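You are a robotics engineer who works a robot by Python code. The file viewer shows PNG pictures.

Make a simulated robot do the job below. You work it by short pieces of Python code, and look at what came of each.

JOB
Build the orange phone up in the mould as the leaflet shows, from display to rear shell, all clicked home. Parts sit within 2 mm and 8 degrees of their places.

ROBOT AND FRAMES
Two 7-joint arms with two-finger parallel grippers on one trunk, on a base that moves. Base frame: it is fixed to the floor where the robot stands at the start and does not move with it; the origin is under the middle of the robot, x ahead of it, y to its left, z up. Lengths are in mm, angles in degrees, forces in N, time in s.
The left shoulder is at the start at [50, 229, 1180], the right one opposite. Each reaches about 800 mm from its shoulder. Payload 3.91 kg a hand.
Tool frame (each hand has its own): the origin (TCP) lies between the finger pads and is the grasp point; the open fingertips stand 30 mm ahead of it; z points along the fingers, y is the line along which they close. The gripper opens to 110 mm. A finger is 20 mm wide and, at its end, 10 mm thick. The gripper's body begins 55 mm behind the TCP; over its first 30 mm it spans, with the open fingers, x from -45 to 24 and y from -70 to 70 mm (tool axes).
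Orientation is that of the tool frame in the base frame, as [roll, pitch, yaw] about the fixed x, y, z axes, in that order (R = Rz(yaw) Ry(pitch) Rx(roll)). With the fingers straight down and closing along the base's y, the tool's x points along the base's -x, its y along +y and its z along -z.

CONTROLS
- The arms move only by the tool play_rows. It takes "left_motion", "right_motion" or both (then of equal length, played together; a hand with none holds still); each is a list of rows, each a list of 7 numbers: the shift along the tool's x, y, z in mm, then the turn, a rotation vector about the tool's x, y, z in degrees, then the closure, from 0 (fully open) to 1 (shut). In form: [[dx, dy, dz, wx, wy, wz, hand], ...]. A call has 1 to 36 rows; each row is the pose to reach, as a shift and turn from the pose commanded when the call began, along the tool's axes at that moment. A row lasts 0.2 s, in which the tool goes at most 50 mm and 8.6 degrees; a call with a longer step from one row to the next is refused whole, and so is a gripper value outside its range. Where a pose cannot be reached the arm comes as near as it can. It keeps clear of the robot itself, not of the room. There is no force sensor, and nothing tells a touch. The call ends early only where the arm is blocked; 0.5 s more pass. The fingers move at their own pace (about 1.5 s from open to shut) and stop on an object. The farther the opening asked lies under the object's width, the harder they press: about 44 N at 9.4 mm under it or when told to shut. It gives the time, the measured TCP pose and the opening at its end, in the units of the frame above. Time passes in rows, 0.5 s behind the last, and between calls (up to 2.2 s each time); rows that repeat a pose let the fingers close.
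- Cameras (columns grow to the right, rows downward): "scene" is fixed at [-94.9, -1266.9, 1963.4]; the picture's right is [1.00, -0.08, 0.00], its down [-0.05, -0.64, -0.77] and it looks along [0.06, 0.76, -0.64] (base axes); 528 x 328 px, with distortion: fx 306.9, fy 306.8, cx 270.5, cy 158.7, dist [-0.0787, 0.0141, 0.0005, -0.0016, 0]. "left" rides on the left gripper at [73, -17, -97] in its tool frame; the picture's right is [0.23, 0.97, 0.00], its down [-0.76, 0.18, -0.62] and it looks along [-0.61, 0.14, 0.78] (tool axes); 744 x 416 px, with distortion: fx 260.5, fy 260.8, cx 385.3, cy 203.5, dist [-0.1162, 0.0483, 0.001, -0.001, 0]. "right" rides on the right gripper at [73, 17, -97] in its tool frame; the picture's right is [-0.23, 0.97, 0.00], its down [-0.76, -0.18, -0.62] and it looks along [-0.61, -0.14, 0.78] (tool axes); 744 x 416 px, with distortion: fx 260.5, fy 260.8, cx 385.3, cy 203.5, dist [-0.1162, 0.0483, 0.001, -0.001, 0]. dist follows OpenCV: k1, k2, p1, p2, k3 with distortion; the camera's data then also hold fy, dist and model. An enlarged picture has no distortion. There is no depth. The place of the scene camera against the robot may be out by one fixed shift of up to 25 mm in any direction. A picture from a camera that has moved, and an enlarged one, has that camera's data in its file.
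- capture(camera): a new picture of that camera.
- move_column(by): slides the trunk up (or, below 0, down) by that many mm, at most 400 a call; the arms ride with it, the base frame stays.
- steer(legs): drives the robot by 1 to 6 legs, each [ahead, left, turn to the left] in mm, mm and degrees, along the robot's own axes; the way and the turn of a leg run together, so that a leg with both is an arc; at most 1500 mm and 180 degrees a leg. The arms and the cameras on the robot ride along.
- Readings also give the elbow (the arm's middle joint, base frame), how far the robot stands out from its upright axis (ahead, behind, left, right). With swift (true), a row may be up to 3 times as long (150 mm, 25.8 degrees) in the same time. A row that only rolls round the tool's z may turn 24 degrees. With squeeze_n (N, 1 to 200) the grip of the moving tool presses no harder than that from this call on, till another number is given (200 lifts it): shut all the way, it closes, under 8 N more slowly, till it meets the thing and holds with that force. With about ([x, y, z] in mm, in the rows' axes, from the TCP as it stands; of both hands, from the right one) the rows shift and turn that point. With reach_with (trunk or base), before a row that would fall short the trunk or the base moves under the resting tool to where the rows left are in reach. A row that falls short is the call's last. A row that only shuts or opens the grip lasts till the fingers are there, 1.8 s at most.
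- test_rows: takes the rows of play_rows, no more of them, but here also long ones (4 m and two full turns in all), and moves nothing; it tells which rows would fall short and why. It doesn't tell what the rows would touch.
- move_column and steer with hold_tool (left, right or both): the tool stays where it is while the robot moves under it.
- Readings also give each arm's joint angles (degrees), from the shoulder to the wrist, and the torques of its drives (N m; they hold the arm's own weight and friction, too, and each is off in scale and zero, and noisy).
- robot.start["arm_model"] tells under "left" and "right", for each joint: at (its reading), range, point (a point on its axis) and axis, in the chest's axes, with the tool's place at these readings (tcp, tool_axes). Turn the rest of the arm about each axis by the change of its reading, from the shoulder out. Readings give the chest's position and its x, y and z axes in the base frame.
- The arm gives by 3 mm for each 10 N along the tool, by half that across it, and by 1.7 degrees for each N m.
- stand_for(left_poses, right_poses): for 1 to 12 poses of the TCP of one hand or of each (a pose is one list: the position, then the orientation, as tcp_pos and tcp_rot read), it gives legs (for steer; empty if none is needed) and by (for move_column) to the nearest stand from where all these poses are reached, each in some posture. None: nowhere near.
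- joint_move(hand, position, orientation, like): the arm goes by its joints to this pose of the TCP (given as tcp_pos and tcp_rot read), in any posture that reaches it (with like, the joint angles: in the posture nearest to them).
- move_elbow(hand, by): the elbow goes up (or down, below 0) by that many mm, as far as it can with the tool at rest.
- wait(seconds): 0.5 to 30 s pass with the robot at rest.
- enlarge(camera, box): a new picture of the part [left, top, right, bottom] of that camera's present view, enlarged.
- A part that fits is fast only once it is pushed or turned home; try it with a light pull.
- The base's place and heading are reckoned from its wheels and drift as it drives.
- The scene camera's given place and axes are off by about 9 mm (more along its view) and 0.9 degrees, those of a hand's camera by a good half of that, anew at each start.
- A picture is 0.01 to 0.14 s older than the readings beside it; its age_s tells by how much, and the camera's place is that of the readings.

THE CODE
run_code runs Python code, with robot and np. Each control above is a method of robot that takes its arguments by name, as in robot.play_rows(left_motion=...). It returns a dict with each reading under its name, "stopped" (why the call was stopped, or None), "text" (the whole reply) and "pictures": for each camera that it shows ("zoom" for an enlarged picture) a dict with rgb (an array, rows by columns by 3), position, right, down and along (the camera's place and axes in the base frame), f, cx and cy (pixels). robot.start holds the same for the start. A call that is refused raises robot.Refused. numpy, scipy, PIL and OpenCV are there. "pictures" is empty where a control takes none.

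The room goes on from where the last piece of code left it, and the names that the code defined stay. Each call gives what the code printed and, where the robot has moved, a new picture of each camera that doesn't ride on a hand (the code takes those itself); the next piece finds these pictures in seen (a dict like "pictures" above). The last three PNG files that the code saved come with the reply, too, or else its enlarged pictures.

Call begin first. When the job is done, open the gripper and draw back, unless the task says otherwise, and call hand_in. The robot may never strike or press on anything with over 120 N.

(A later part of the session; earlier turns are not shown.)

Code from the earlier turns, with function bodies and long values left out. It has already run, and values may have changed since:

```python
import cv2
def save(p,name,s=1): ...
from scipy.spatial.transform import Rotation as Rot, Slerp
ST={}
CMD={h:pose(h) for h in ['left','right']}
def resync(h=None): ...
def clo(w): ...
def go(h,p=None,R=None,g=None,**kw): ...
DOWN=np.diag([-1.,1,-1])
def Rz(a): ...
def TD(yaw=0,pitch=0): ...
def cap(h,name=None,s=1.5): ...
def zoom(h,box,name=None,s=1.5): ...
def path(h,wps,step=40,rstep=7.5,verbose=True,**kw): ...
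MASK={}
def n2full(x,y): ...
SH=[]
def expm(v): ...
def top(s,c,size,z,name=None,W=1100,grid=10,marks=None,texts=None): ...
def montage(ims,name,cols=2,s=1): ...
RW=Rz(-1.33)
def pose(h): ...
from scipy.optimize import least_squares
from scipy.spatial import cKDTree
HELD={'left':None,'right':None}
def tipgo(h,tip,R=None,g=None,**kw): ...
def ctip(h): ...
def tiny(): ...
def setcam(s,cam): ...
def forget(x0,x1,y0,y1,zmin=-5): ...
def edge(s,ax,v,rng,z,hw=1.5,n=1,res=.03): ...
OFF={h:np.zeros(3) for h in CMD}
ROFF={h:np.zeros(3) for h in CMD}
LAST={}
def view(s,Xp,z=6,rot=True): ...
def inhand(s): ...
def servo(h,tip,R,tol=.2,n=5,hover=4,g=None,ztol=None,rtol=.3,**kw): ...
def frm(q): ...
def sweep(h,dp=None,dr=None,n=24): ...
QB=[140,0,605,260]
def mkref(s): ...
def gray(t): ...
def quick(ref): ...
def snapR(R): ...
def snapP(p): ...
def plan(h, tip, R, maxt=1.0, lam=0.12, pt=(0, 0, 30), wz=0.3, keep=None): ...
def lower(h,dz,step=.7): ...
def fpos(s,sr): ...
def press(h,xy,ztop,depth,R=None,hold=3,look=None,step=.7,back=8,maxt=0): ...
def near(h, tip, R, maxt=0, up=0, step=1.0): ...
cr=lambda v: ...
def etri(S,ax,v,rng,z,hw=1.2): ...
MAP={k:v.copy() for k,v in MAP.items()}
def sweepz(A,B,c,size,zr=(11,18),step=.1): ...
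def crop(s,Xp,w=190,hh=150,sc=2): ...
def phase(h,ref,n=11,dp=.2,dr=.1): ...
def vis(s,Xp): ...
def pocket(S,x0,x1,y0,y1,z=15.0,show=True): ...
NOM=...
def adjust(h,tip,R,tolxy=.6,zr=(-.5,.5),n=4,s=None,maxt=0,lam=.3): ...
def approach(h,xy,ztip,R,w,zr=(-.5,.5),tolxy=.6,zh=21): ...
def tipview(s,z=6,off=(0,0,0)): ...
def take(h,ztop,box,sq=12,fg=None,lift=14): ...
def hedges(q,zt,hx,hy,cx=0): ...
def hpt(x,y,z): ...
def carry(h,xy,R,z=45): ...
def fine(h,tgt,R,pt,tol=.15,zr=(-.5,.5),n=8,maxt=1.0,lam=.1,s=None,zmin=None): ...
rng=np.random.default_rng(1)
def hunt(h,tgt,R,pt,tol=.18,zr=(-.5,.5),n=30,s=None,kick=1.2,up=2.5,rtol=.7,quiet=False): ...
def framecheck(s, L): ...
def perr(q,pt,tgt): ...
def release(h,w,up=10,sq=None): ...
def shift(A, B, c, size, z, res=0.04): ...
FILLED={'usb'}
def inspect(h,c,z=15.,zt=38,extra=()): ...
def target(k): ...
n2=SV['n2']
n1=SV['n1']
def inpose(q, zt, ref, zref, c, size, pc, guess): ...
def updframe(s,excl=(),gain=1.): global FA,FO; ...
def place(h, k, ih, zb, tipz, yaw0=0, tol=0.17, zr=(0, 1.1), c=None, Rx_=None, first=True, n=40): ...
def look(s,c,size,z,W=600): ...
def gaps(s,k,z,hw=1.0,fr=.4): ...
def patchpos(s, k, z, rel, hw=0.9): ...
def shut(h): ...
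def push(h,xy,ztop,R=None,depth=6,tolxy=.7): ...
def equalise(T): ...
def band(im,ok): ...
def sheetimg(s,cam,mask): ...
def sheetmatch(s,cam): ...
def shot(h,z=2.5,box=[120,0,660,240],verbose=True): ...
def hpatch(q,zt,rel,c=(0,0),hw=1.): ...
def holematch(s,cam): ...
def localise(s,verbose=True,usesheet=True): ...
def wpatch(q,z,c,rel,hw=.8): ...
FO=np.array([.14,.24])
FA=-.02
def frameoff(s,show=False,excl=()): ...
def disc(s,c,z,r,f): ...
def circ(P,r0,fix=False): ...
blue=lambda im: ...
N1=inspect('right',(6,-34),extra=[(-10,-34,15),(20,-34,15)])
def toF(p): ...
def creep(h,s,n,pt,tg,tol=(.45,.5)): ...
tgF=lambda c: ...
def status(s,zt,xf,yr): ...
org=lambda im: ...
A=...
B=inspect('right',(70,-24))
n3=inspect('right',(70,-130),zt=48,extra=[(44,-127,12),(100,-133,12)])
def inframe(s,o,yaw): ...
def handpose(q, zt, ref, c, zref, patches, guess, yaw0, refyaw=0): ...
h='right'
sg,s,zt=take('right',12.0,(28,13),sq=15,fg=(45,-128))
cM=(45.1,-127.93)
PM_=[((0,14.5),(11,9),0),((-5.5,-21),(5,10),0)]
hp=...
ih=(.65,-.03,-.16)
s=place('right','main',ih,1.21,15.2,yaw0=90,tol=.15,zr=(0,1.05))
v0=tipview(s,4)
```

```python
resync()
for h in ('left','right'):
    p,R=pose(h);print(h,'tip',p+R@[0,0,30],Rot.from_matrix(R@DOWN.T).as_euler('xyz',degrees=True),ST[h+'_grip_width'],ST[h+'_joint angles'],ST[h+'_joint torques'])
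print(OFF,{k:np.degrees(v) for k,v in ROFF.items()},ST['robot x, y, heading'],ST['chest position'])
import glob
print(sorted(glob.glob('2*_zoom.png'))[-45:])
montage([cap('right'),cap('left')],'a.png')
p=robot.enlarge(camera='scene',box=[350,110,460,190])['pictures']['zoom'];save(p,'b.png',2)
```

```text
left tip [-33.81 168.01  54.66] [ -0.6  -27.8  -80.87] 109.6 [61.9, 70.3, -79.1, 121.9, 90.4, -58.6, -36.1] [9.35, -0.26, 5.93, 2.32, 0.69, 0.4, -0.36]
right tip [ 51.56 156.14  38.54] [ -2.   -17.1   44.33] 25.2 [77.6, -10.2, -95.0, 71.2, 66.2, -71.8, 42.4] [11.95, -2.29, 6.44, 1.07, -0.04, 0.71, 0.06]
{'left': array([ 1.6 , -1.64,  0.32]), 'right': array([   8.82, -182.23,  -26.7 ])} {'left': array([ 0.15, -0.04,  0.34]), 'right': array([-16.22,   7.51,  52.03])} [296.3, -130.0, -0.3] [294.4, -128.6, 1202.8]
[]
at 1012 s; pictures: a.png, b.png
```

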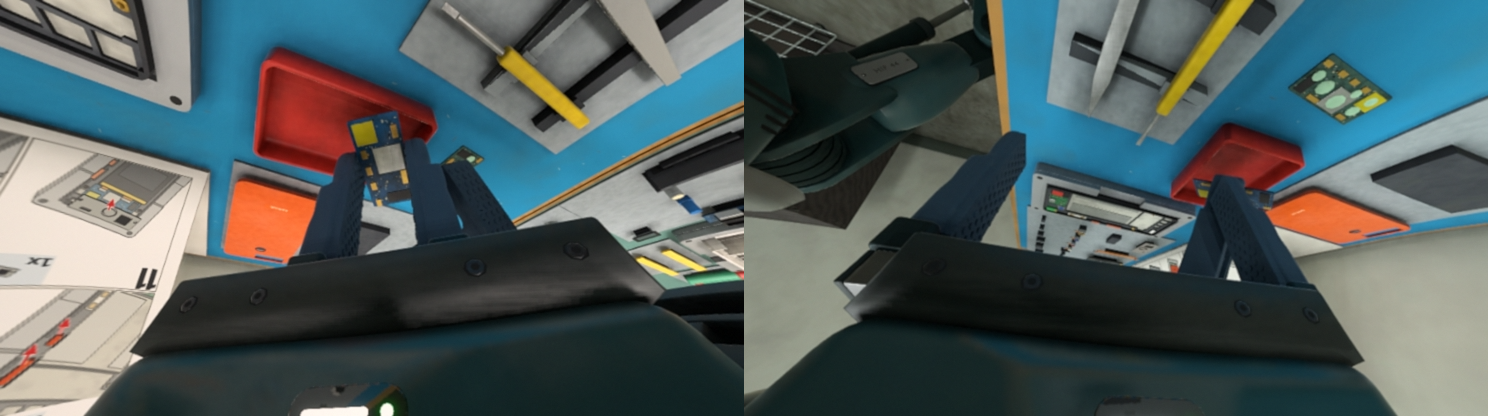

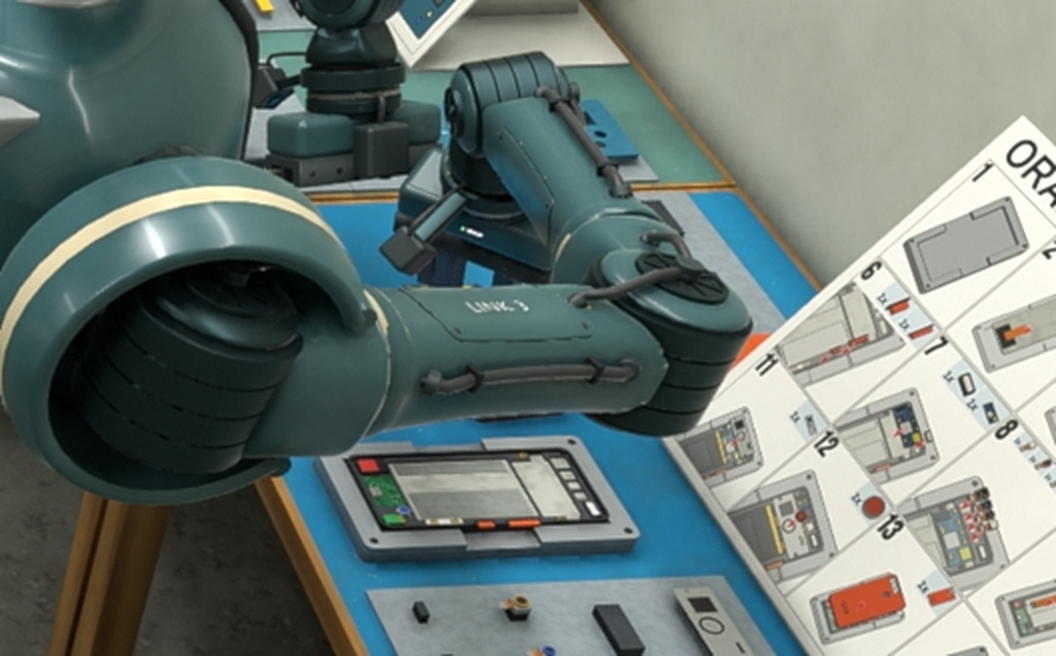

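```python
OFF['right']=np.array([-.5,1.3,.6]);ROFF['right']=np.radians([0,0,.2])
def learn(h,s,gain=1.,rot=True):
    o=s['tip']-ctip(h);r=Rot.from_matrix(s['tool'][1]@CMD[h][1].T).as_rotvec()
    if np.abs(o).max()>5 or np.degrees(np.abs(r).max())>1.5: raise RuntimeError('fix implausible %s %s'%(o,np.degrees(r)))
    OFF[h]=OFF[h]+gain*(o-OFF[h])
    if rot: ROFF[h]=ROFF[h]+gain*(r-ROFF[h])
def hmap(x,y):
    z=np.zeros(np.shape(x));z[(y<-74)&(x>-101)&(x<135)]=3;z[(np.abs(x)<94)&(np.abs(y)<53)]=15;z[(x>30)&(x<112)&(y>78)&(y<185)]=10;z[(x<0)&(y>120)]=8;z[(x>135)&(y>70)]=10
    return z
def mkref(s):
    h=s['h'];t=zoom(h,QB);g=gray(t);o,C=s['cam']
    u,v=np.meshgrid(np.arange(744),np.arange(417));x=(u-t['cx'])/t['f'];y=(v-t['cy'])/t['f'];fu,fv=n2full(x,y)
    m=cv2.remap(s['mask'],fu.astype('float32'),fv.astype('float32'),cv2.INTER_NEAREST);m=cv2.erode(m,np.ones((25,25),'uint8'));m[:12]=0;m[-12:]=0;m[:,:12]=0;m[:,-12:]=0
    uv=cv2.goodFeaturesToTrack(g,150,.02,9,mask=m,blockSize=5)[:,0]
    D=np.c_[(uv-[t['cx'],t['cy']])/t['f'],np.ones(len(uv))]@C.T
    P=o+D*((15-o[2])/D[:,2:]);z=hmap(P[:,0],P[:,1]);P=o+D*((z[:,None]-o[2])/D[:,2:])
    k=(P[:,0]>-115)&(P[:,0]<320)&~((P[:,0]>155)&(P[:,1]<62))&(np.linalg.norm(P-o,axis=1)<260)
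    if k.sum()<20: raise RuntimeError('too few points to track: %d'%k.sum())
    return dict(h=h,g=g,X=P[k],uv=uv[k].astype('float32'),cam=s['cam'])
def quick(ref):
    h=ref['h'];t=zoom(h,QB);g=gray(t);uv,st,er=cv2.calcOpticalFlowPyrLK(ref['g'],g,ref['uv'],None,winSize=(15,15),maxLevel=3)
    k=st.ravel()>0;ob=(uv[k]-[t['cx'],t['cy']])/t['f'];Xm=ref['X'][k];o0,C0=ref['cam']
    f=lambda v:((lambda Pc:Pc[:,:2]/Pc[:,2:])((Xm-o0-v[:3])@(expm(v[3:])@C0))-ob).ravel()*t['f']
    v=least_squares(f,np.zeros(6),loss='soft_l1',f_scale=.3).x;v=least_squares(f,v,loss='cauchy',f_scale=.12).x
    n=int((np.linalg.norm(f(v).reshape(-1,2),axis=1)<.4).sum())
    s=dict(h=h,n=n);setcam(s,(o0+v[:3],expm(v[3:])@C0));p,R=pose(h)
    if n<12 or np.abs(s['tool'][0]-p).max()>4.5: raise RuntimeError('tracking lost n=%d %s'%(n,s['tool'][0]-p))
    return s
p,R=CMD['right'];go('right',p+[8,-25,6],step=4)
p,R=CMD['left'];go('left',p+[-10,40,25],step=8)
p,R=CMD['right'];go('right',p+[0,-50,15],step=10)
tipgo('left',(-30,290,110),TD(-90,25));tipgo('right',(48,20,55),TD(90))
HELD['right']=((-30,30),(-15,15),(26,30))
s=shot('right');tipview(s);view(s,s['tip']+s['tool'][1]@[15,0,-2]);print(s['tip']-ctip('right'));hp=handpose(s,zt,n3,cM,12.0,PM_,(.65,0),90)
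montage([cap('right'),cap('left')],'a.png')
```

```text
right at [ 52.23 124.8   73.3 ] err [-0.3  -0.93  0.1 ] [ 0.   0.  -0.5] w 25.2 t 1013.5
left at [-44.69 219.07 105.3 ] err [ 1.03 -2.8  -0.9 ] [ 0.01 -0.09 -1.15] w 109.6 t 1016.0
right at [52.36 76.19 88.2 ] err [-0.17  0.46  0.  ] [-0.    0.14 -0.47] w 25.2 t 1017.6
left at [-27.77 300.29 139.4 ] err [ 2.23 -2.39  2.21] [-0.2   0.27 -1.3 ] w 109.6 t 1018.6
right at [47.09 18.65 84.6 ] err [-0.91 -1.35 -0.4 ] [ 0.2  -0.1  -0.17] w 25.2 t 1020.3
loc right n 11 (sheet 2) holes [0.12 0.06] / 16 tip [47.52 19.94 55.23] sd [0.15 0.08 0.18] rot [-0.04 -0.38 89.84] dcam [ 0.61 -0.02  0.22]
[-0.48 -0.06  0.23]
  in hand [ 0.58 -0.07  0.01  0.98] local [ 0.07 -0.07]
  in hand [ 0.47 -0.16 -0.42  0.97] local [ 0.01 -0.14]
at 1020 s; pictures: scene, a.png
```

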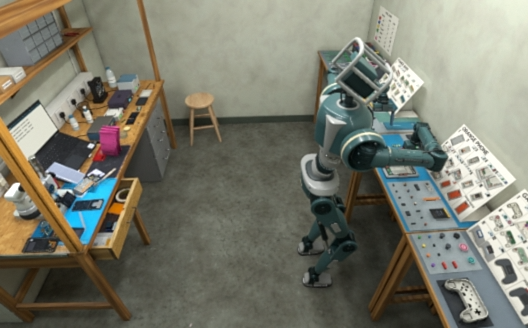

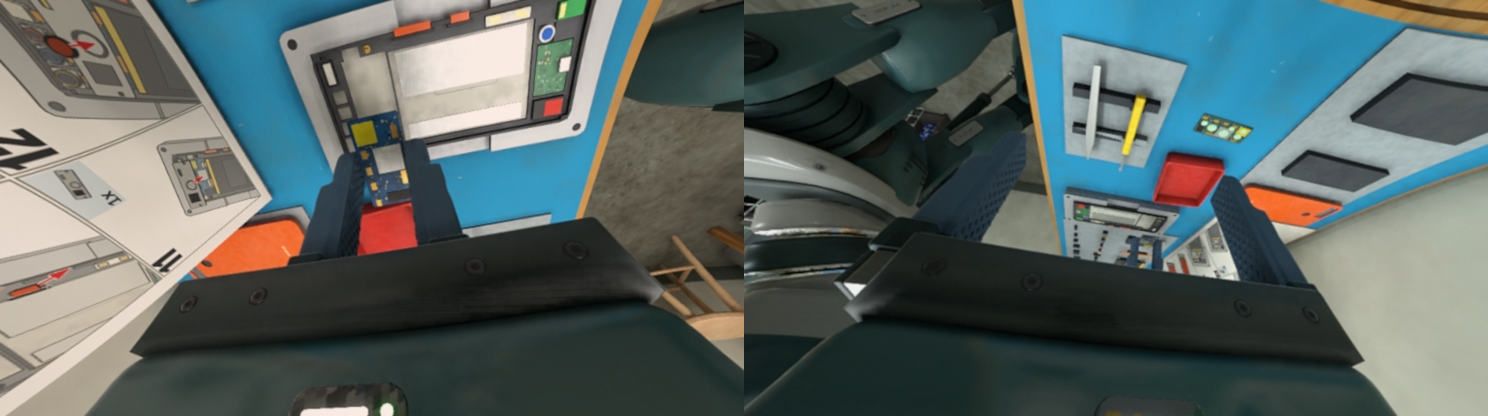

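```python
resync('left');OFF['left']=np.zeros(3);ROFF['left']=np.zeros(3)
tipgo('left',(10,250,120),TD(-40,0),verbose=False);sl=shot('left')
tipgo('left',(-30,290,110),TD(-90,25),verbose=False)
old=SH[16];old2=SH[9]
montage([top(q,(30,180),(240,260),12,W=560,grid=20) for q in (sl,old,old2)],'a.png',3)
```

```text
loc left n 78 (sheet 1) holes [0.02] / 166 tip [ 11.45 250.96 119.09] sd [0.08 0.06 0.03] rot [  0.07  -0.18 -39.94] dcam [-0.04  0.53  0.63]
at 1024 s; pictures: scene, a.png
```

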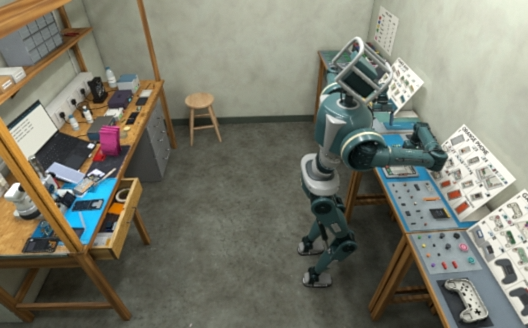

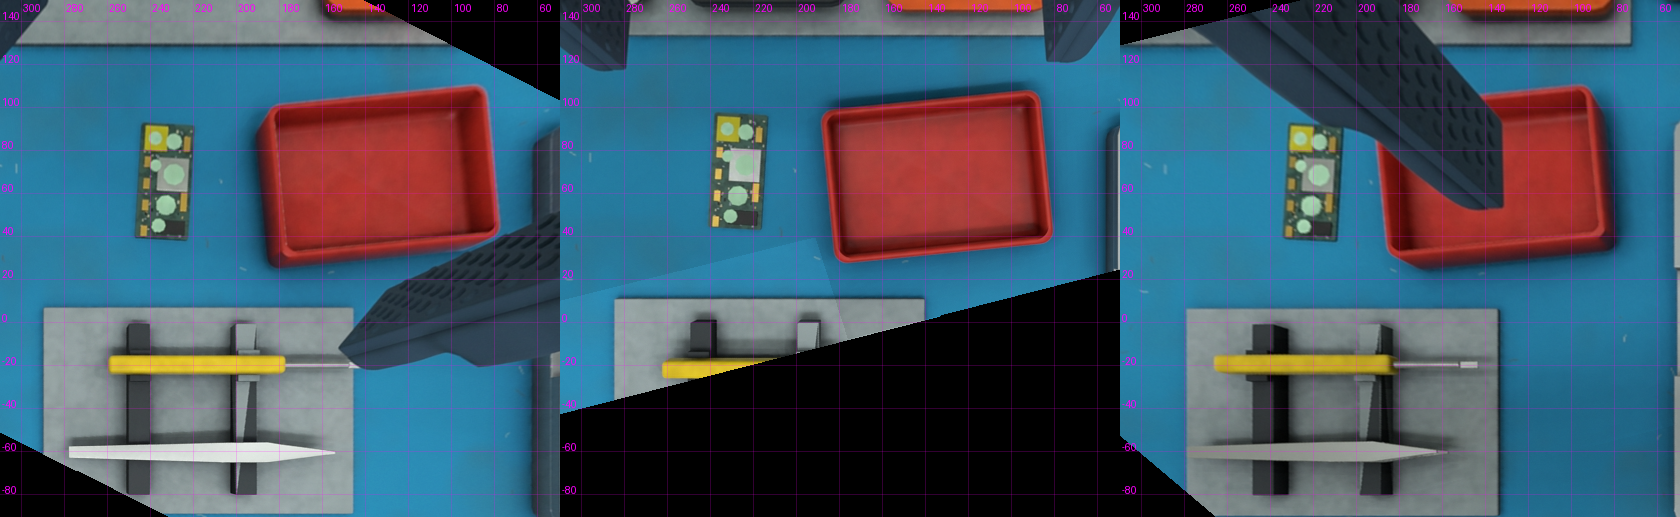

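```python
OFF['right']=np.array([-.5,-.1,.2]);ROFF['right']=np.radians([.2,-.1,-.17])
ih=(.53,-.03,-.1)
s=place('right','main',ih,1.21,15.2,yaw0=90,tol=.15,zr=(0,1.05),n=25);v0=tipview(s,4);tipview(s);view(s,s['tip']+s['tool'][1]@[15,0,-2]);localise(s)
hp=handpose(s,zt,n3,cM,12.0,PM_,(.65,0),90)
er=Rot.from_matrix(s['tool'][1]@TD(90+FA+.1).T).as_rotvec(degrees=True);print(er,s['good'])
frameoff(s,show=True)
montage([v0],'a.png',1)
```

```text
hover [49.48 -1.6  19.84] 8
 frameoff [ 0.47 -0.23 -0.17] n x,y 5 8 mad 0.05
 hunt 25 tip [48.38 -0.78 16.97] err [-0.56  0.12  1.77] rot [ 0.01  0.02 -0.16] n 4 sd 0.24 w 25.2 NOT GOOD
 frameoff [-0.58 -0.01  0.01] n x,y 4 9 mad 0.02
 against frame [ 0.49 -0.25  1.77]
 hunt 25 tip [48.73 -0.54 15.32] err [ 0.85 -0.01  0.12] rot [0.12 0.21 0.15] n 8 sd 0.23 w 25.2 NOT GOOD
 frameoff [ 0.61 -0.49  0.05] n x,y 4 9 mad 0.02
 against frame [-0.35  0.44  0.12]
 hunt 25 tip [49.26 -1.23 15.44] err [ 0.17 -0.26  0.24] rot [ 0.2  -0.05  0.14] n 6 sd 0.23 w 25.2 NOT GOOD
 frameoff [0.05 0.3  0.1 ] n x,y 4 9 mad 0.02
 against frame [ 0.73 -1.09  0.24]
loc right n 6 (sheet 2) holes [0.1  0.09] / 13 tip [49.26 -1.23 15.44] sd [0.11 0.05 0.23] rot [-0.11 -0.19 90.3 ] dcam [ 0.47 -1.65 -0.04]
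  in hand [ 0.5  -0.08  0.07  0.98] local [ 0.06 -0.15]
  in hand [ 0.41 -0.18 -0.46  0.97] local [ 0.01 -0.2 ]
[ 0.19 -0.11  0.1 ] False
 frameoff [0.05 0.32 0.15] n x,y 4 9 mad 0.04
[('battx-1f', -0.04), ('battx-1f', -0.01), ('battx-1f', 0.01), ('battx-1f', 0.04), ('batty-1o', 0.05), ('batty-1o', 0.03), ('batty-1o', 0.01), ('batty-1o', -0.01), ('batty-1o', 0.04), ('batty+1f', -0.1), ('batty+1f', -0.09), ('batty+1f', -0.1), ('whitey-1o', 0.01)]
at 1153 s; pictures: scene, a.png
```

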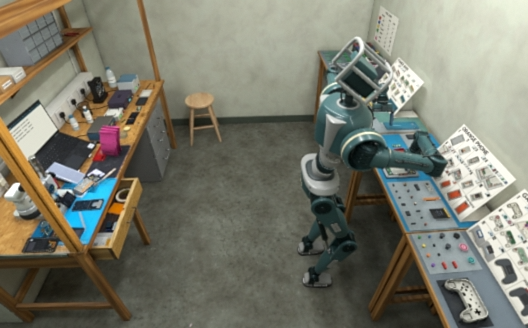

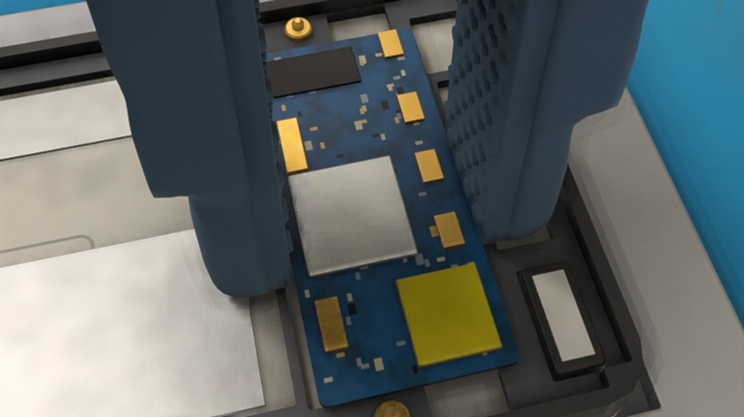

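```python
lower('right',-3,1)
ME=[('x',93,m,14.5) for m in(-35,-15,5,25)]+[('x',-93,m,14.5) for m in(-35,-15,5,25)]+[('y',sg_*52,m,14.5) for sg_ in(-1,1) for m in(-75,-55,-35,35,55,75)]+[('y',-73.8,m,3.) for m in(-80,-40,0,40,80,120)]
def visf(q,P):
    Pc=(np.array(P,float)-q['cam'][0])@q['cam'][1];u,v=n2full(Pc[0]/Pc[2],Pc[1]/Pc[2]);m=q.get('mask',MASK[q['h']])
    return 0<u<743 and 0<v<415 and m[int(v),int(u)]>0
def medge(q,ax,v,m,z,hw=.6):
    P=np.array((v,m,z) if ax=='x' else (m,v,z),float);d=np.array((0,5,0) if ax=='x' else (5,0,0))
    if not(visf(q,P+d) and visf(q,P-d)): return None
    sg_=np.sign(v) if z>10 else 1
    e=[a for a in edge(q,ax,v,(m-4,m+4),z,hw=hw,n=2) if a[1]*sg_<-70]
    if not e: return None
    return max(e,key=lambda a:abs(a[1]))[0]
for key in [('x',93),('x',-93),('y',52),('y',-52),('y',-73.8)]:
    o=[]
    for q in [SH[i] for i in(6,7,8,9,10,11,12,13)]+[B,N1,A,n3]:
        es=[medge(q,*e,hw=1.) for e in ME if e[:2]==key];es=[e for e in es if e is not None]
        i=0 if key[0]=='x' else 1
        if es: o.append('%.2f(%.1f,sd%.2f)'%(np.median(es),(q['cam'][0][i]-key[1])/(q['cam'][0][2]-14.5),np.std(es)))
    print(key,o)
tiny()
```

```text
('x', 93) ['93.03(-0.7,sd0.01)', '93.01(-0.5,sd0.00)', '93.00(-0.7,sd0.02)', '93.07(-0.7,sd0.01)', '92.99(-0.6,sd0.00)', '93.00(-0.6,sd0.02)', '93.01(-0.2,sd0.02)', '93.02(-0.1,sd0.09)', '93.10(-0.1,sd0.11)', '92.92(-0.1,sd0.02)']
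('x', -93) ['-92.79(0.3,sd0.07)', '-92.87(0.2,sd0.04)', '-92.97(0.1,sd0.00)', '-92.92(0.1,sd0.02)', '-92.89(0.3,sd0.01)']
('y', 52) ['51.81(-0.8,sd0.01)', '51.91(-0.3,sd0.05)', '51.95(-0.3,sd0.03)', '51.87(-0.5,sd0.06)', '51.98(-0.4,sd0.03)', '51.92(-0.3,sd0.08)', '51.91(-0.1,sd0.03)', '51.93(-0.4,sd0.18)', '51.71(-0.5,sd0.00)', '51.80(-0.4,sd0.02)']
('y', -52) ['-51.90(-0.1,sd0.00)', '-52.03(-0.4,sd0.05)', '-51.95(0.2,sd0.06)', '-52.00(0.1,sd0.04)', '-52.05(-0.0,sd0.07)', '-52.02(0.1,sd0.06)', '-51.98(0.2,sd0.03)', '-51.84(0.4,sd0.00)', '-51.95(0.2,sd0.00)', '-51.95(0.1,sd0.03)', '-51.96(0.2,sd0.04)', '-51.92(-0.4,sd0.03)']
('y', -73.8) []
at 1154 s; pictures: scene, a.png
```

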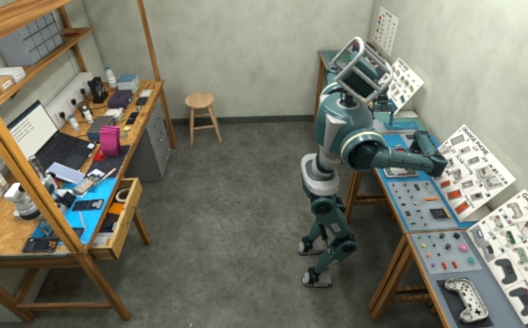

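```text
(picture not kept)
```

```python
ME=[('x',93.0,m,14.5) for m in(-35,-20,-5,10,25,38)]+[('x',-92.9,m,14.5) for m in(-35,-15,5,25)]+[('y',v,m,14.5) for v in(-51.97,51.9) for m in(-80,-65,-50,-35,35,50,65,80)]
def localise(s,verbose=True,usesheet=True):
    h=s['h'];o0,C0=s['cam0'];F=s['F']
    Pc=(MAP['X']-o0)@C0;ok=Pc[:,2]>30;idx=np.where(ok)[0];n=Pc[ok,:2]/Pc[ok,2:]
    tree=cKDTree(n);I=[];J=[]
    for i,nb in enumerate(tree.query_ball_point(F['n'],0.028)):
        if not nb: continue
        nb=idx[nb];d=np.linalg.norm(MAP['de'][nb]-F['de'][i],axis=1);k=d.argmin()
        if d[k]<250: I.append(i);J.append(nb[k])
    I=np.array(I,int);J=np.array(J,int);nI=len(I)
    Xm=MAP['X'][J];ob=F['n'][I];sg=np.sqrt(0.07**2+(0.04*F['sz'][I])**2)*1.3
    a,b,c=sheetmatch(s,s['cam0']);Xm=np.r_[Xm,a];ob=np.r_[ob,b];sg=np.r_[sg,.12+.4*(1-c)]
    ps=np.array([1.,1,1]+[np.radians(.15)]*3);E=[]
    def rs(v):
        o=o0+v[:3];C=expm(v[3:])@C0;Pc=(Xm-o)@C;r=(Pc[:,:2]/Pc[:,2:]-ob)/(sg/np.linalg.norm(Xm-o0,axis=1))[:,None]
        if E:
            re=[]
            for i,val,z,dc in E: d=C@dc;re.append([((o+d*(z-o[2])/d[2])[i]-val)/.1,0])
            r=np.r_[r,re]
        return r
    v=np.zeros(6);nh=0;np_=len(Xm)
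    for c in [20,10,5,3,2,'h',4,2,'e',3,2,1.5,1.5]:
        cam=(o0+v[:3],expm(v[3:])@C0)
        if c=='h':
            a,b=holematch(s,cam);nh=len(a);Xm=np.r_[Xm,a];ob=np.r_[ob,b];sg=np.r_[sg,[.04]*nh];continue
        if c=='e':
            q=dict(s);q['cam']=cam
            for ax,val,m,z in ME:
                i=0 if ax=='x' else 1
                if abs(cam[0][i]-val)/(cam[0][2]-z)>1.1: continue
                e=medge(q,ax,val,m,z,.8)
                if e is not None: P=np.array((e,m,z) if i==0 else (m,e,z));E.append((i,val,z,(P-cam[0])@cam[1]))
            continue
        r=rs(v);e=np.linalg.norm(r,axis=1);w=1/(1+(e/c)**2)
        if nh: w[np_:np_+nh]=1/(1+(e[np_:np_+nh]/8)**2)
        Jm=np.stack([((rs(v+np.eye(6)[a]*ps[a]*1e-3)-r)*w[:,None]).ravel()/(ps[a]*1e-3) for a in range(6)],1)
        Hm=Jm.T@Jm+np.diag(1/ps**2);v=v-np.linalg.solve(Hm,Jm.T@(r*w[:,None]).ravel()+v/ps**2)
    e=np.linalg.norm(rs(v),axis=1);setcam(s,(o0+v[:3],expm(v[3:])@C0));s['inl']=Xm[:nI][e[:nI]<2];s['inlI']=I[e[:nI]<2]
    a=s['tip']-s['cam'][0];A=np.c_[np.eye(3),-np.array([[0,-a[2],a[1]],[a[2],0,-a[0]],[-a[1],a[0],0]])]
    s['sd']=np.sqrt(np.diag(A@np.linalg.inv(Hm)@A.T));s['n']=int((e<2).sum())
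    if verbose: print('loc',h,'n',s['n'],'/',len(e),'holes',e[np_:np_+nh],'edges',len(E),np.round(np.median(e[np_+nh:]),2) if E else '','tip',s['tip'],'sd',s['sd'],'rot',s['rot'],'dcam',v[:3])
def hunt(h,tgt,R,pt,tol=.18,zr=(-.5,.5),n=30,s=None,kick=1.2,up=2.5,rtol=.7,quiet=False):
    tgt=np.array(tgt,float);pt=np.array(pt,float);aim=tgt+[0,0,(zr[0]+zr[1])/2];tol=np.broadcast_to(tol,2)
    if s is None: s=shot(h,verbose=False)
    if s['sd'].max()>.3: raise RuntimeError('weak fix')
    ref=mkref(s);learn(h,s,.6);q=s;log=[];k=0
    while True:
        e=q['tool'][0]+q['tool'][1]@pt-tgt;er=Rot.from_matrix(q['tool'][1]@R.T).as_rotvec(degrees=True);log.append('(%.2f %.2f %.2f)'%tuple(e))
        if np.abs(e).max()>4: raise RuntimeError('too far off %s'%e)
        good=np.all(np.abs(e[:2])<tol) and zr[0]<=e[2]<=zr[1] and np.abs(er).max()<rtol
        if good and 'tiles' not in q:
            q=shot(h,verbose=False);ref=mkref(q);log.append('full');tol=tol+.02;continue
        if good or k>=n: break
        k+=1
        Rc=expm(-ROFF[h])@R;t=aim-R@(pt-[0,0,30])-OFF[h]
        ea=e-[0,0,(zr[0]+zr[1])/2];st=np.round(RW@ea)
        if zr[0]<=e[2]<=zr[1]: st[2]=0
        rs=ea-RW.T@st
        if np.all(np.abs(rs[:2])<tol) and np.abs(er).max()<rtol and np.any(st!=0) and log[-2:-1]!=['step']:
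            p=CMD[h][0]-RW.T@st*.85;path(h,[(p,None,None,1.),(p,None,None),(p,None,None)],verbose=False);log.append('step')
        else:
            Rk=expm(np.radians(rng.choice([-1,1],3)*[kick,kick,kick*.5]))@Rc;d=np.r_[rng.uniform(-.7,.7,2),up]
            p=t-Rc@[0,0,30]
            path(h,[(CMD[h][0]+[0,0,1.5],None,None),(t+d-Rk@[0,0,30],Rk,None),(None,None,None),(p+[0,0,1.5],Rc,None),(p,Rc,None,.8),(None,None,None),(None,None,None)],verbose=False)
        q=quick(ref);learn(h,q,max(.25,1/(k+1)))
    if 'tiles' not in q: q=shot(h,verbose=False)
    e=q['tool'][0]+q['tool'][1]@pt-tgt
    if not quiet or not good: print(' '.join(log))
    print(' hunt',k,'tip',q['tip'],'err',e,'rot',er,'n',q['n'],'sd %.2f'%q['sd'].max(),'w',q['w'],'GOOD' if good else 'NOT GOOD');LAST[h]=q;q['good']=good
    return q
s=shot('right');updframe(s);learn('right',s)
ih=(.46,-.03,-.08);pt=hpt(ih[0],ih[1],1.21)
s=hunt('right',np.r_[target('main'),16.1+1.21],TD(90+FA-ih[2]),pt,tol=.17,zr=(-.3,.9),n=20,s=s);updframe(s);print(perr(s,pt,np.r_[target('main'),15]))
tiny()
```

```text
loc right n 24 / 30 holes [1.   0.29] edges 17 0.76 tip [49.14 -0.98 18.2 ] sd [0.07 0.04 0.12] rot [ 0.08 -0.33 90.37] dcam [ 0.93 -0.43  0.3 ]
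 frameoff [0.25 0.18 0.11] n x,y 4 9 mad 0.03
(0.42 -0.80 2.10) (0.03 0.25 0.13) (-0.31 -0.27 -0.09) (0.53 -0.27 -0.16) (0.50 -0.19 0.27) (0.55 -0.03 0.48) (0.18 -0.62 0.15) (0.21 -0.15 -0.43) (-0.49 -1.04 -0.06) (-0.18 0.42 0.01) (-1.07 -0.56 1.51) (0.18 0.67 0.86) (0.15 0.53 0.31) (-0.75 0.17 -0.10) (0.27 -0.24 -0.32) (-0.77 -0.11 -0.64) (0.43 0.42 0.33) (0.11 0.24 0.13) (0.00 -0.08 0.55) full (-0.06 -0.09 0.68)
 hunt 18 tip [48.65 -0.28 16.78] err [-0.06 -0.09  0.68] rot [-0.22  0.09 -0.04] n 22 sd 0.12 w 25.2 GOOD
 frameoff [0.16 0.23 0.11] n x,y 4 9 mad 0.02
[ 0.02 -0.14  2.99]
at 1185 s; pictures: scene, a.png
```

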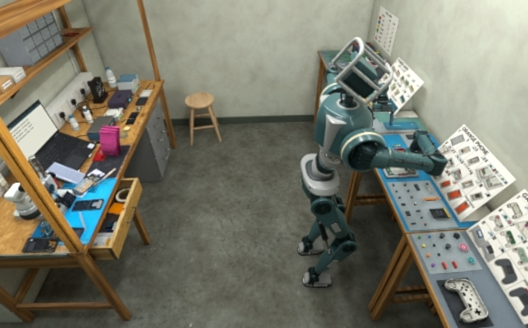

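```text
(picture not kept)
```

```python
ok=creep('right',s,1,pt,np.r_[target('main'),15],tol=(.2,.22))
s=shot('right',verbose=False);v0=tipview(s);view(s,(48,-25,15));updframe(s);c=target('main');zz=s['tip'][2]+zt
print('err',perr(s,pt,np.r_[c,15]))
print('bay x',edge(s,'x',c[0]-13.35,(-26.5,-24),13.35,n=2),edge(s,'x',c[0]+13.35,(-26.5,-24),13.35,n=2),'want',c[0]-13.35,c[0]+13.35)
print('board x',edge(s,'x',c[0]-13,(-25,-18),zz,n=2,hw=.8),edge(s,'x',c[0]+13,(-25,-18),zz,n=2,hw=.8))
print('ear',wpatch(s,16.75,target('ear'),(-2.2,2.2,-6,6),.6))
montage([v0],'a.png',1)
```

```text
creep [48.63 -0.2  15.77] err [-0.   -0.06] bottom 16.98
 frameoff [0.18 0.25 0.15] n x,y 4 9 mad 0.02
err [-0.02 -0.11  1.99]
bay x [(35.11, -130), (35.83, 129)] [(62.74, -54), (63.47, 21)] want 35.33009560848305 62.03009560848305
board x [(35.01, -85), (35.67, 164)] [(61.7, -132), (62.24, 56)]
  right off x -0.39 y -0.08 [-0.41 -0.37 -0.08 -0.07]
ear [-0.41 -0.37 -0.08 -0.07]
at 1186 s; pictures: scene, a.png
```

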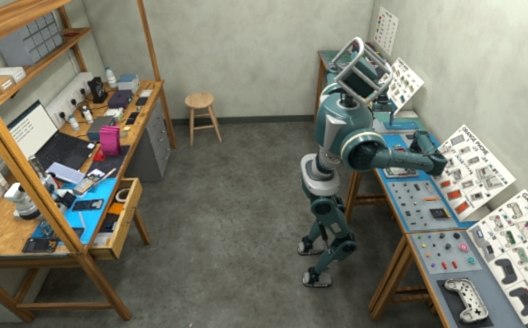

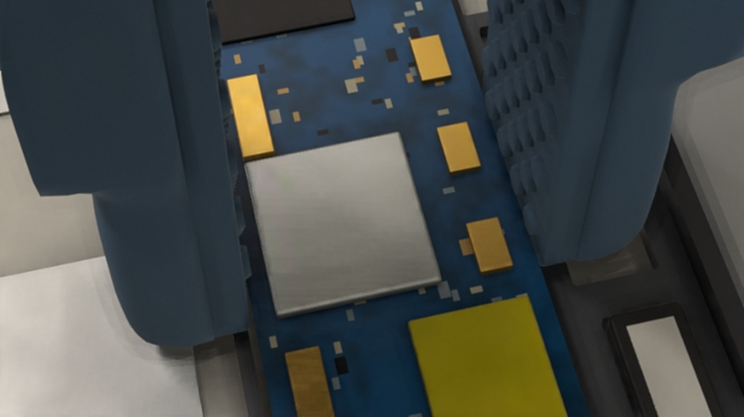

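```python
MARKS={'ear':[((70,-24),(-2.22,2.22,-6.02,6.02),16.75)],'spk':[((-62.5,25.5),(-8.5,2.5,-5,5),17.85)],'jack':[((-67,-28),(3.5,6,-3,3),17.85)],'ant':[((-34,-31.2),(4,10,None,None),16.85),((-34,-31.2),(-10,-4,None,None),16.85)]}
def frameoff(s,show=False,excl=()):
    A=[];b=[];nm=[];sg_=[];o=s['cam'][0]
    for k,(cx,cy,sx,sy) in NOM.items():
        if k in FILLED or k in excl: continue
        hx,hy=sx/2+.35,sy/2+.35
        for ax,sg in [('x',-1),('x',1),('y',-1),('y',1)]:
            i=0 if ax=='x' else 1;v=(cx,cy)[i]+sg*(hx,hy)[i];m0=(cx,cy)[1-i];L=(hx,hy)[1-i]
            if k=='main' and ax=='y': m0,L=42,5
            for m in ([m0] if L<14 else np.linspace(m0-L+8,m0+L-8,int(L/9)+1)):
                hw=min(L*.55,5);P=np.array((v,m,15.) if i==0 else (m,v,15.));kk=(o[i]-v)*sg/(o[2]-15)
                dP=np.array([0,hw,0]) if i==0 else np.array([hw,0,0])
                if abs(kk)>1 or not all(vis(s,P+d) for d in(dP,-dP)): continue
                e=edge(s,ax,v,(m-hw,m+hw),15. if kk>0 else 13.35,hw=.8,n=3)
                e=[a for a in e if a[1]*sg<-50]
                if not e: continue
                mx=max(abs(a[1]) for a in e);e=max([a for a in e if abs(a[1])>.4*mx],key=lambda a:a[0]*sg)[0]
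                A.append([1,0,-m] if i==0 else [0,1,m]);b.append(e-v);nm.append('%s%s%+d%s'%(k,ax,sg,'o' if kk>0 else 'f'));sg_.append((.07 if kk>0 else .18)*(1+np.hypot(v-o[i],m-o[1-i])/150))
    for k,L in MARKS.items():
        if k in excl: continue
        for c,rel,z in L:
            r=[a if a is not None else d for a,d in zip(rel,(0,0,-1.6,1.6))]
            for j in range(4):
                if rel[j] is None: continue
                i=j//2;v=c[i]+r[j];lo,hi=c[1-i]+r[2-2*i],c[1-i]+r[3-2*i];m=(lo+hi)/2;hw=(hi-lo)*.25
                P=np.array((v,m,z) if i==0 else (m,v,z));dP=np.array([0,hw,0]) if i==0 else np.array([hw,0,0])
                if abs(o[i]-v)/(o[2]-z)>1.1 or not all(vis(s,P+d) for d in(dP,-dP)): continue
                e=edge(s,'xy'[i],v,(m-hw+FO[1-i],m+hw+FO[1-i]),z,hw=.8,n=2);e=[a for a in e if abs(a[1])>80 and (a[1]>0)==(j%2==0)]
                if not e: continue
                e=max(e,key=lambda a:abs(a[1]))[0];A.append([1,0,-m] if i==0 else [0,1,m]);b.append(e-v);nm.append('%s#%d'%(k,j));sg_.append(.04*(1+np.hypot(v-o[i],m-o[1-i])/100))
    if len(b)<2: print(' frameoff: too few');return np.r_[FO,FA]
    A=np.array(A,float);b=np.array(b);sg_=np.array(sg_)
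    f=lambda u:np.r_[(A@[u[0],u[1],np.radians(u[2])]-b)/sg_,(u[2]-FA)/.2,(u[:2]-FO)/2]
    u=least_squares(f,np.r_[FO,FA],loss='soft_l1').x
    u=least_squares(f,u,loss='cauchy').x;r=f(u)[:-3]*sg_
    print(' frameoff',u,'n x,y',int(A[:,0].sum()),int(A[:,1].sum()),'mad %.2f'%np.median(np.abs(r)))
    if show: print(' '.join('%s:%.2f'%(a,c) for a,c in zip(nm,-r)))
    return u
frameoff(s,show=True);updframe(s)
for j in range(3):
    s=hunt('right',np.r_[target('main'),16.0+1.21],TD(90+FA-ih[2]),pt,tol=.17,zr=(-.5,1.),n=30,s=s,quiet=True);v0=tipview(s);view(s,(55,-25,15));updframe(s);e=perr(s,pt,np.r_[target('main'),15]);print(e)
    if s['good'] and np.abs(e[:2]).max()<.2: break
wpatch(s,16.75,target('ear'),(-2.2,2.2,-6,6),.6);tiny()
```

```text
frameoff [0.   0.25 0.09] n x,y 14 15 mad 0.03
battx-1f:0.19 battx-1f:0.18 battx-1f:0.17 battx-1f:0.17 batty-1o:0.02 batty-1o:0.01 batty-1o:0.00 batty-1o:0.00 batty-1o:0.08 batty+1f:-0.10 batty+1f:-0.12 batty+1f:-0.10 whitey-1o:0.07 ear#0:-0.19 ear#1:-0.20 ear#2:0.00 ear#3:-0.03 spk#0:0.05 spk#1:0.08 spk#2:-0.05 spk#3:-0.00 jack#0:0.00 jack#1:0.03 jack#2:-0.01 jack#3:0.00 ant#0:-0.02 ant#1:0.01 ant#0:-0.02 ant#1:-0.02
 frameoff [0.   0.25 0.09] n x,y 14 15 mad 0.03
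 hunt 0 tip [48.63 -0.2  15.79] err [ 0.15 -0.07 -0.22] rot [-0.21  0.09 -0.  ] n 21 sd 0.12 w 25.2 GOOD
 frameoff [0.   0.25 0.09] n x,y 14 15 mad 0.03
[ 0.15 -0.06  1.99]
  right off x -0.20 y -0.01 [-0.22 -0.18 -0.01 -0.  ]
at 1186 s; pictures: a.png
```

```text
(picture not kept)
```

```python
for j in range(3):
    tg=np.r_[target('main')+[-.16,0],16.0+1.21]
    s=hunt('right',tg,TD(90+FA-ih[2]),pt,tol=.15,zr=(-.5,1.),n=35,s=s,quiet=True);v0=tipview(s);view(s,(55,-25,15));updframe(s);e=perr(s,pt,np.r_[target('main'),15])
    ee=wpatch(s,16.75,target('ear'),(-2.2,2.2,-6,6),.6);ex=e[0]-.8*ee[:2].mean();print(e,ex)
    good=s['good'] and abs(ex)<.2 and abs(e[1])<.2
    if good: break
def partoff(A,k,z,ref,c,zref,patches):
    return [shift(inframe(ref,(c[0],c[1],zref),0),inframe(A,np.r_[target(k),z],FA),pc,size,dz) for pc,size,dz in patches]
if good:
    s,v=release('right',30);lower('right',-12,3);FILLED.add('main')
    tipgo('right',(48,0,42),TD(45),verbose=False)
    A=inspect('right',(48.5,0),extra=[(48,15,14),(48,-15,14)]);updframe(A)
    print(partoff(A,'main',14.35,n3,cM,12.,PM_))
    montage([v,look(A,target('main'),(40,72),14.5,744)],'a.png')
else: montage([v0],'a.png',1)
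```

```text
hunt 5 tip [48.28 -0.17 16.01] err [-0.04 -0.03  0.01] rot [-0.16  0.18  0.14] n 26 sd 0.08 w 25.2 GOOD
 frameoff [0.15 0.2  0.12] n x,y 14 15 mad 0.04
  right off x -0.32 y -0.02 [-0.33 -0.31 -0.02 -0.02]
[-0.34 -0.    2.22] -0.08817442948988796
 released tip [48.18 -0.66 16.24] w 29.9
 frameoff [0.41 0.37 0.04] n x,y 13 17 mad 0.03
[array([ 0.42, -0.15,  0.06,  0.98]), array([ 0.41, -0.07, -0.21,  0.98])]
at 1200 s; pictures: scene, a.png
```

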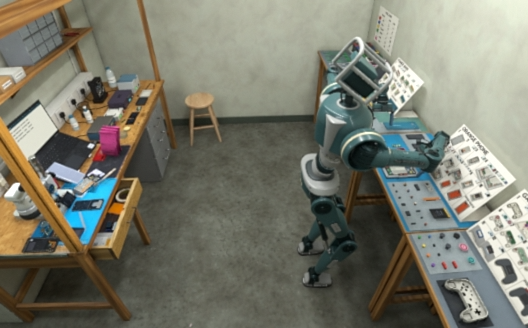

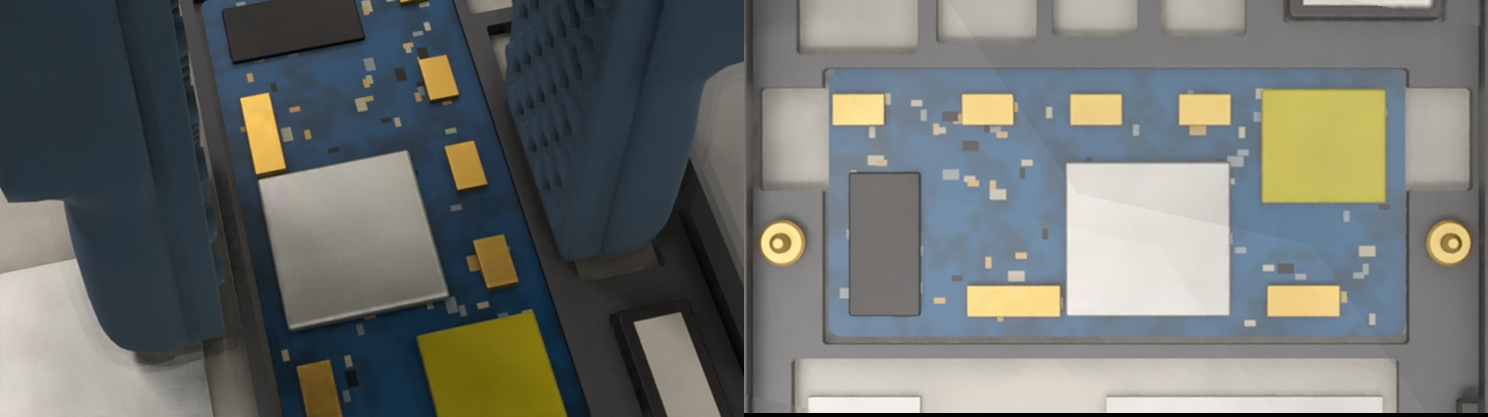

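```python
tipgo('right',(48,0,36),TD(0,5),verbose=False);Bo=shot('right',verbose=False);v=view(Bo,(48,0,14),4);view(Bo,(48,14,14));view(Bo,(48,-14,14));updframe(Bo)
for nm,c,size in [('left far',(53.5,16),(6,10)),('left mid',(46,15),(9,8)),('right near',(41.5,-23),(8,6)),('mid far',(54.5,-6),(4,10))]: print(nm,sweepz(A,Bo,c,size,(13,17),.05))
montage([v],'a.png',1)
```

```text
frameoff [0.38 0.41 0.03] n x,y 14 17 mad 0.06
left far (np.float64(14.05), np.float64(0.98))
left mid (np.float64(14.2), np.float64(0.87))
right near (np.float64(14.25), np.float64(0.84))
mid far (np.float64(15.05), np.float64(0.83))
at 1201 s; pictures: scene, a.png
```

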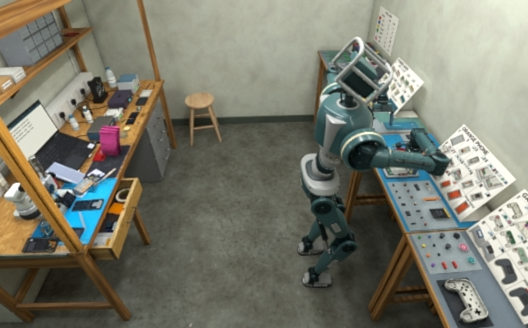

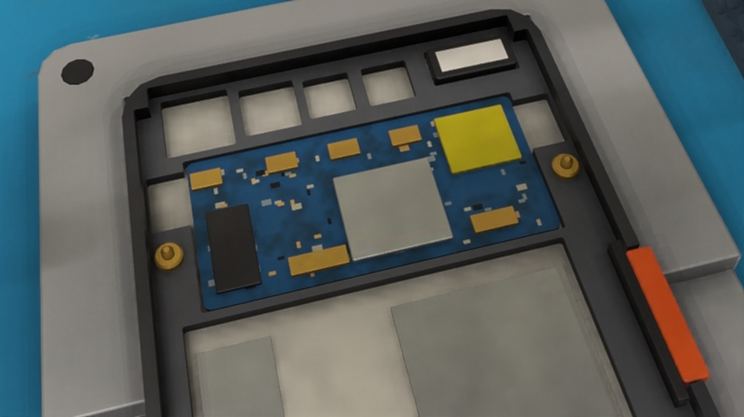

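```python
push('right',(48.9,-1),15.2)
B=inspect('right',(48.5,0),extra=[(48,15,14),(48,-15,14),(69,8,15)]);updframe(B);print(partoff(B,'main',14.3,n3,cM,12.,PM_))
c=target('main')
print('yellow',wpatch(B,15.15,c,(0,11,-26,-14),.6),'conn',wpatch(B,15.15,c,(7.5,10.5,-0.5,4.5),.6))
for k,q,c,hs in [('white',n2,(-12.9,-239.7),3.75),('red',n1,(-12.9,-195.7),3.75),('blue',n1,(-12.8,-151.9),4.5),('gold',n1,(-12.9,-108.2),5.5)]:
    print(k,q['cam'][0],'far',edge(q,'x',c[0]+hs,(c[1]-hs*.7,c[1]+hs*.7),15.5,n=2,hw=.9),'near',edge(q,'x',c[0]-hs,(c[1]-hs*.9,c[1]-hs*.7),15.5,n=2,hw=.9),'left',edge(q,'y',c[1]+hs,(c[0]+hs*.5,c[0]+hs*.8),15.5,n=3,hw=.9),'right',edge(q,'y',c[1]-hs,(c[0]+hs*.5,c[0]+hs*.8),15.5,n=3,hw=.9))
    print('   plug',edge(q,'x',-26.4,(c[1]-2,c[1]+2),14.1),edge(q,'x',-22.3,(c[1]-2,c[1]+2),14.1),edge(q,'y',c[1]+2.8,(-25.5,-23),14.1),edge(q,'y',c[1]-2.8,(-25.5,-23),14.1))
montage([look(B,target('main'),(40,72),14.5,744)],'a.png',1)
```

```text
pressed: read err [-1.28 -0.73  5.5 ] tq [8.48, -0.61, 2.98, -0.22, -0.12, 0.59, 0.0]
 tip [49.26 -1.25 14.86] give [ 0.04 -0.47  5.59]
 frameoff [0.4  0.4  0.03] n x,y 12 17 mad 0.02
[array([ 0.35, -0.13,  0.05,  0.99]), array([ 0.38, -0.07, -0.01,  0.98])]
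  right off x 0.32 y -0.02 [ 0.4   0.24  0.06 -0.1 ]
  right off x 0.31 y -0.07 [ 0.37  0.26 -0.03 -0.11]
yellow [ 0.4   0.24  0.06 -0.1 ] conn [ 0.37  0.26 -0.03 -0.11]
white [ -42.74 -283.65  199.22] far [(-9.19, -490), (-8.88, 37)] near [(-17.2, 123), (-16.6, 573)] left [(-236.37, 38), (-236.05, -536), (-235.77, 32)] right [(-244.31, 97), (-243.91, 35), (-243.43, 497)]
   plug -26.49 -22.35 -236.93 -242.6
red [ -45.2  -134.56  200.35] far [(-9.73, 111), (-9.18, -279)] near [(-16.55, 188), (-15.93, -105)] left [(-192.53, 87), (-192.14, -171), (-191.13, -43)] right [(-200.11, -34), (-199.25, 205), (-198.87, -135)]
   plug -26.54 -22.31 -192.93 -198.7
blue [ -45.2  -134.56  200.35] far [(-8.95, 97), (-8.42, -317)] near [(-17.91, 188), (-17.29, 247)] left [(-147.9, 124), (-147.59, -116), (-147.15, -115)] right [(-156.8, -51), (-156.35, 157), (-155.75, -60)]
   plug -26.52 -22.34 -149.0 -154.71
gold [ -45.2  -134.56  200.35] far [(-7.78, -122), (-7.44, -208)] near [(-18.98, 392), (-18.25, 332)] left [(-103.51, 71), (-103.09, 76), (-102.75, -294)] right [(-114.17, -44), (-113.88, 223), (-113.24, 122)]
   plug -26.52 -22.35 -105.08 -110.76
at 1217 s; pictures: scene, a.png
```

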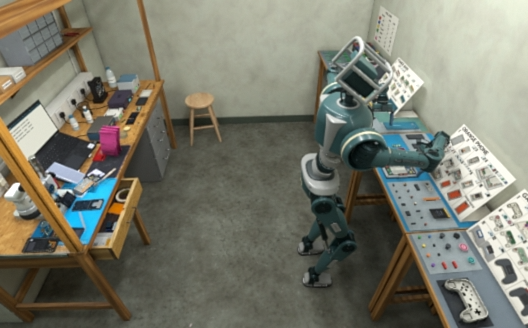

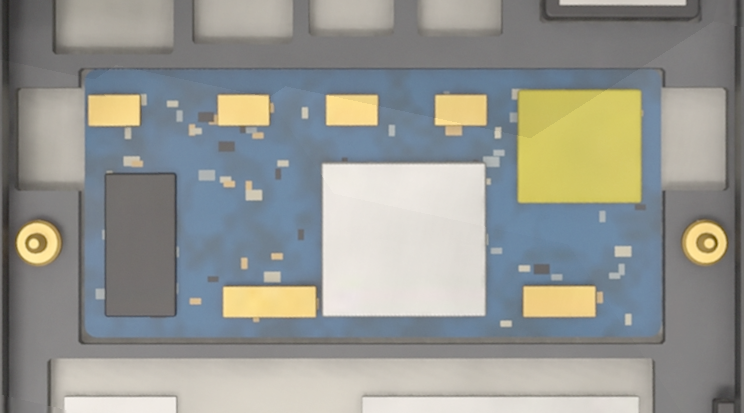

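```python
push('right',(48.9,-1),15.2,depth=10)
B=inspect('right',(48.5,0),extra=[(48,15,14),(48,-15,14)]);updframe(B);print(partoff(B,'main',14.3,n3,cM,12.,PM_))
montage([look(B,target('main'),(40,72),14.5,744)],'a.png',1)
```

```text
pressed: read err [ 0.21 -0.5   7.8 ] tq [6.01, -1.04, 1.31, -0.25, -0.16, 0.9, -0.08]
 tip [48.39 -0.94 14.77] give [-0.06  0.45  9.19]
 frameoff [0.26 0.34 0.02] n x,y 14 17 mad 0.03
[array([-0.05,  0.26,  0.06,  0.98]), array([0.  , 0.32, 0.32, 0.98])]
at 1235 s; pictures: scene, a.png
```

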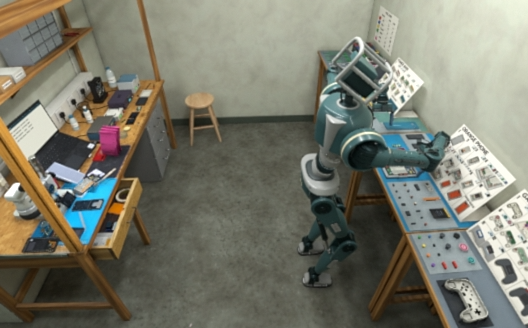

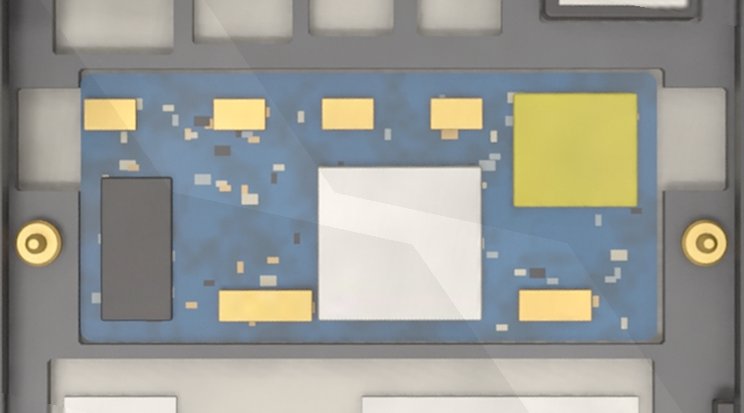

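```python
def chk_main():
    B=inspect('right',(48.5,0),extra=[(48,15,14),(48,-15,14)]);updframe(B);print(partoff(B,'main',14.3,n3,cM,12.,PM_));return B
push('right',(48.8,-15),15.2,depth=7);B=chk_main()
push('right',(48.8,15.5),15.2,depth=7);B=chk_main()
montage([look(B,target('main'),(40,72),14.5,744)],'a.png',1)
```

```text
pressed: read err [-1.57 -1.14  5.6 ] tq [8.27, -0.43, 2.75, -0.57, -0.27, 0.71, -0.04]
 tip [ 48.55 -14.88  14.83] give [-0.18  0.19  6.46]
 frameoff [0.39 0.38 0.03] n x,y 12 17 mad 0.03
[array([-0.03,  0.26,  0.12,  0.99]), array([0.02, 0.32, 0.08, 0.98])]
 pressed: read err [-1.1   0.17  6.1 ] tq [7.75, -0.71, 2.35, -0.18, -0.15, 0.7, -0.03]
 tip [48.88 16.33 14.8 ] give [0.22 0.36 7.03]
 frameoff [0.4  0.39 0.02] n x,y 13 17 mad 0.03
[array([0.38, 0.31, 0.07, 0.98]), array([ 0.39,  0.37, -0.03,  0.99])]
at 1267 s; pictures: scene, a.png
```

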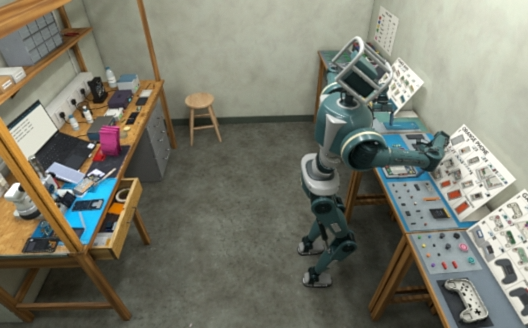

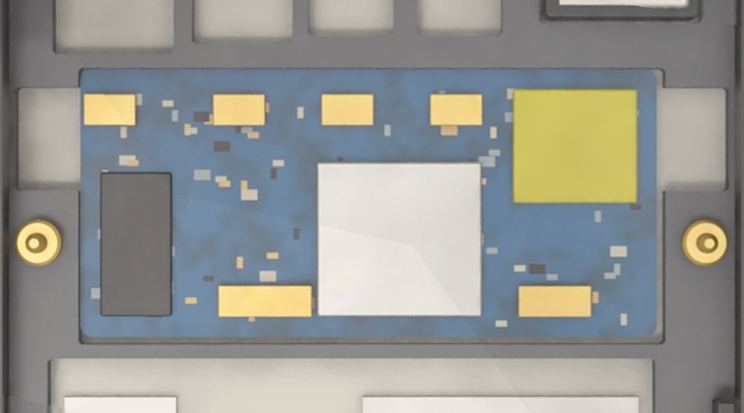

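```python
h='right';tipgo(h,(49,0,34),TD(),verbose=False);shut(h);near(h,(49.3,0,21),TD());s=shot(h,verbose=False);learn(h,s)
near(h,(49.3,0,17),TD());lower(h,8,.7);s=shot(h,verbose=False);print(s['tip']);p0=CMD[h][0].copy()
for d in [(-1,-1,0),(-2,-2,0),(-3,-3,0)]:
    path(h,[(p0+d,None,None,.5),(None,None,None),(None,None,None),(None,None,None)],verbose=False);s=shot(h,verbose=False);print(d,s['tip'])
path(h,[(p0+[-1,-1,3],None,None,.7),(p0+[-1,-1,8],None,None,1),(p0+[-1,-1,18],None,None,3)],verbose=False)
B=chk_main();montage([look(B,target('main'),(40,72),14.5,744)],'a.png',1)
```

```text
[49.26  0.31 14.83]
(-1, -1, 0) [49.28  0.32 14.85]
(-2, -2, 0) [48.68 -0.04 14.91]
(-3, -3, 0) [48.11 -0.81 14.89]
 frameoff [-0.32 -0.32 -0.04] n x,y 14 16 mad 0.03
[array([ 0.03, -0.37,  0.11,  0.99]), array([ 0.05, -0.3 , -0.03,  0.98])]
at 1289 s; pictures: scene, a.png
```

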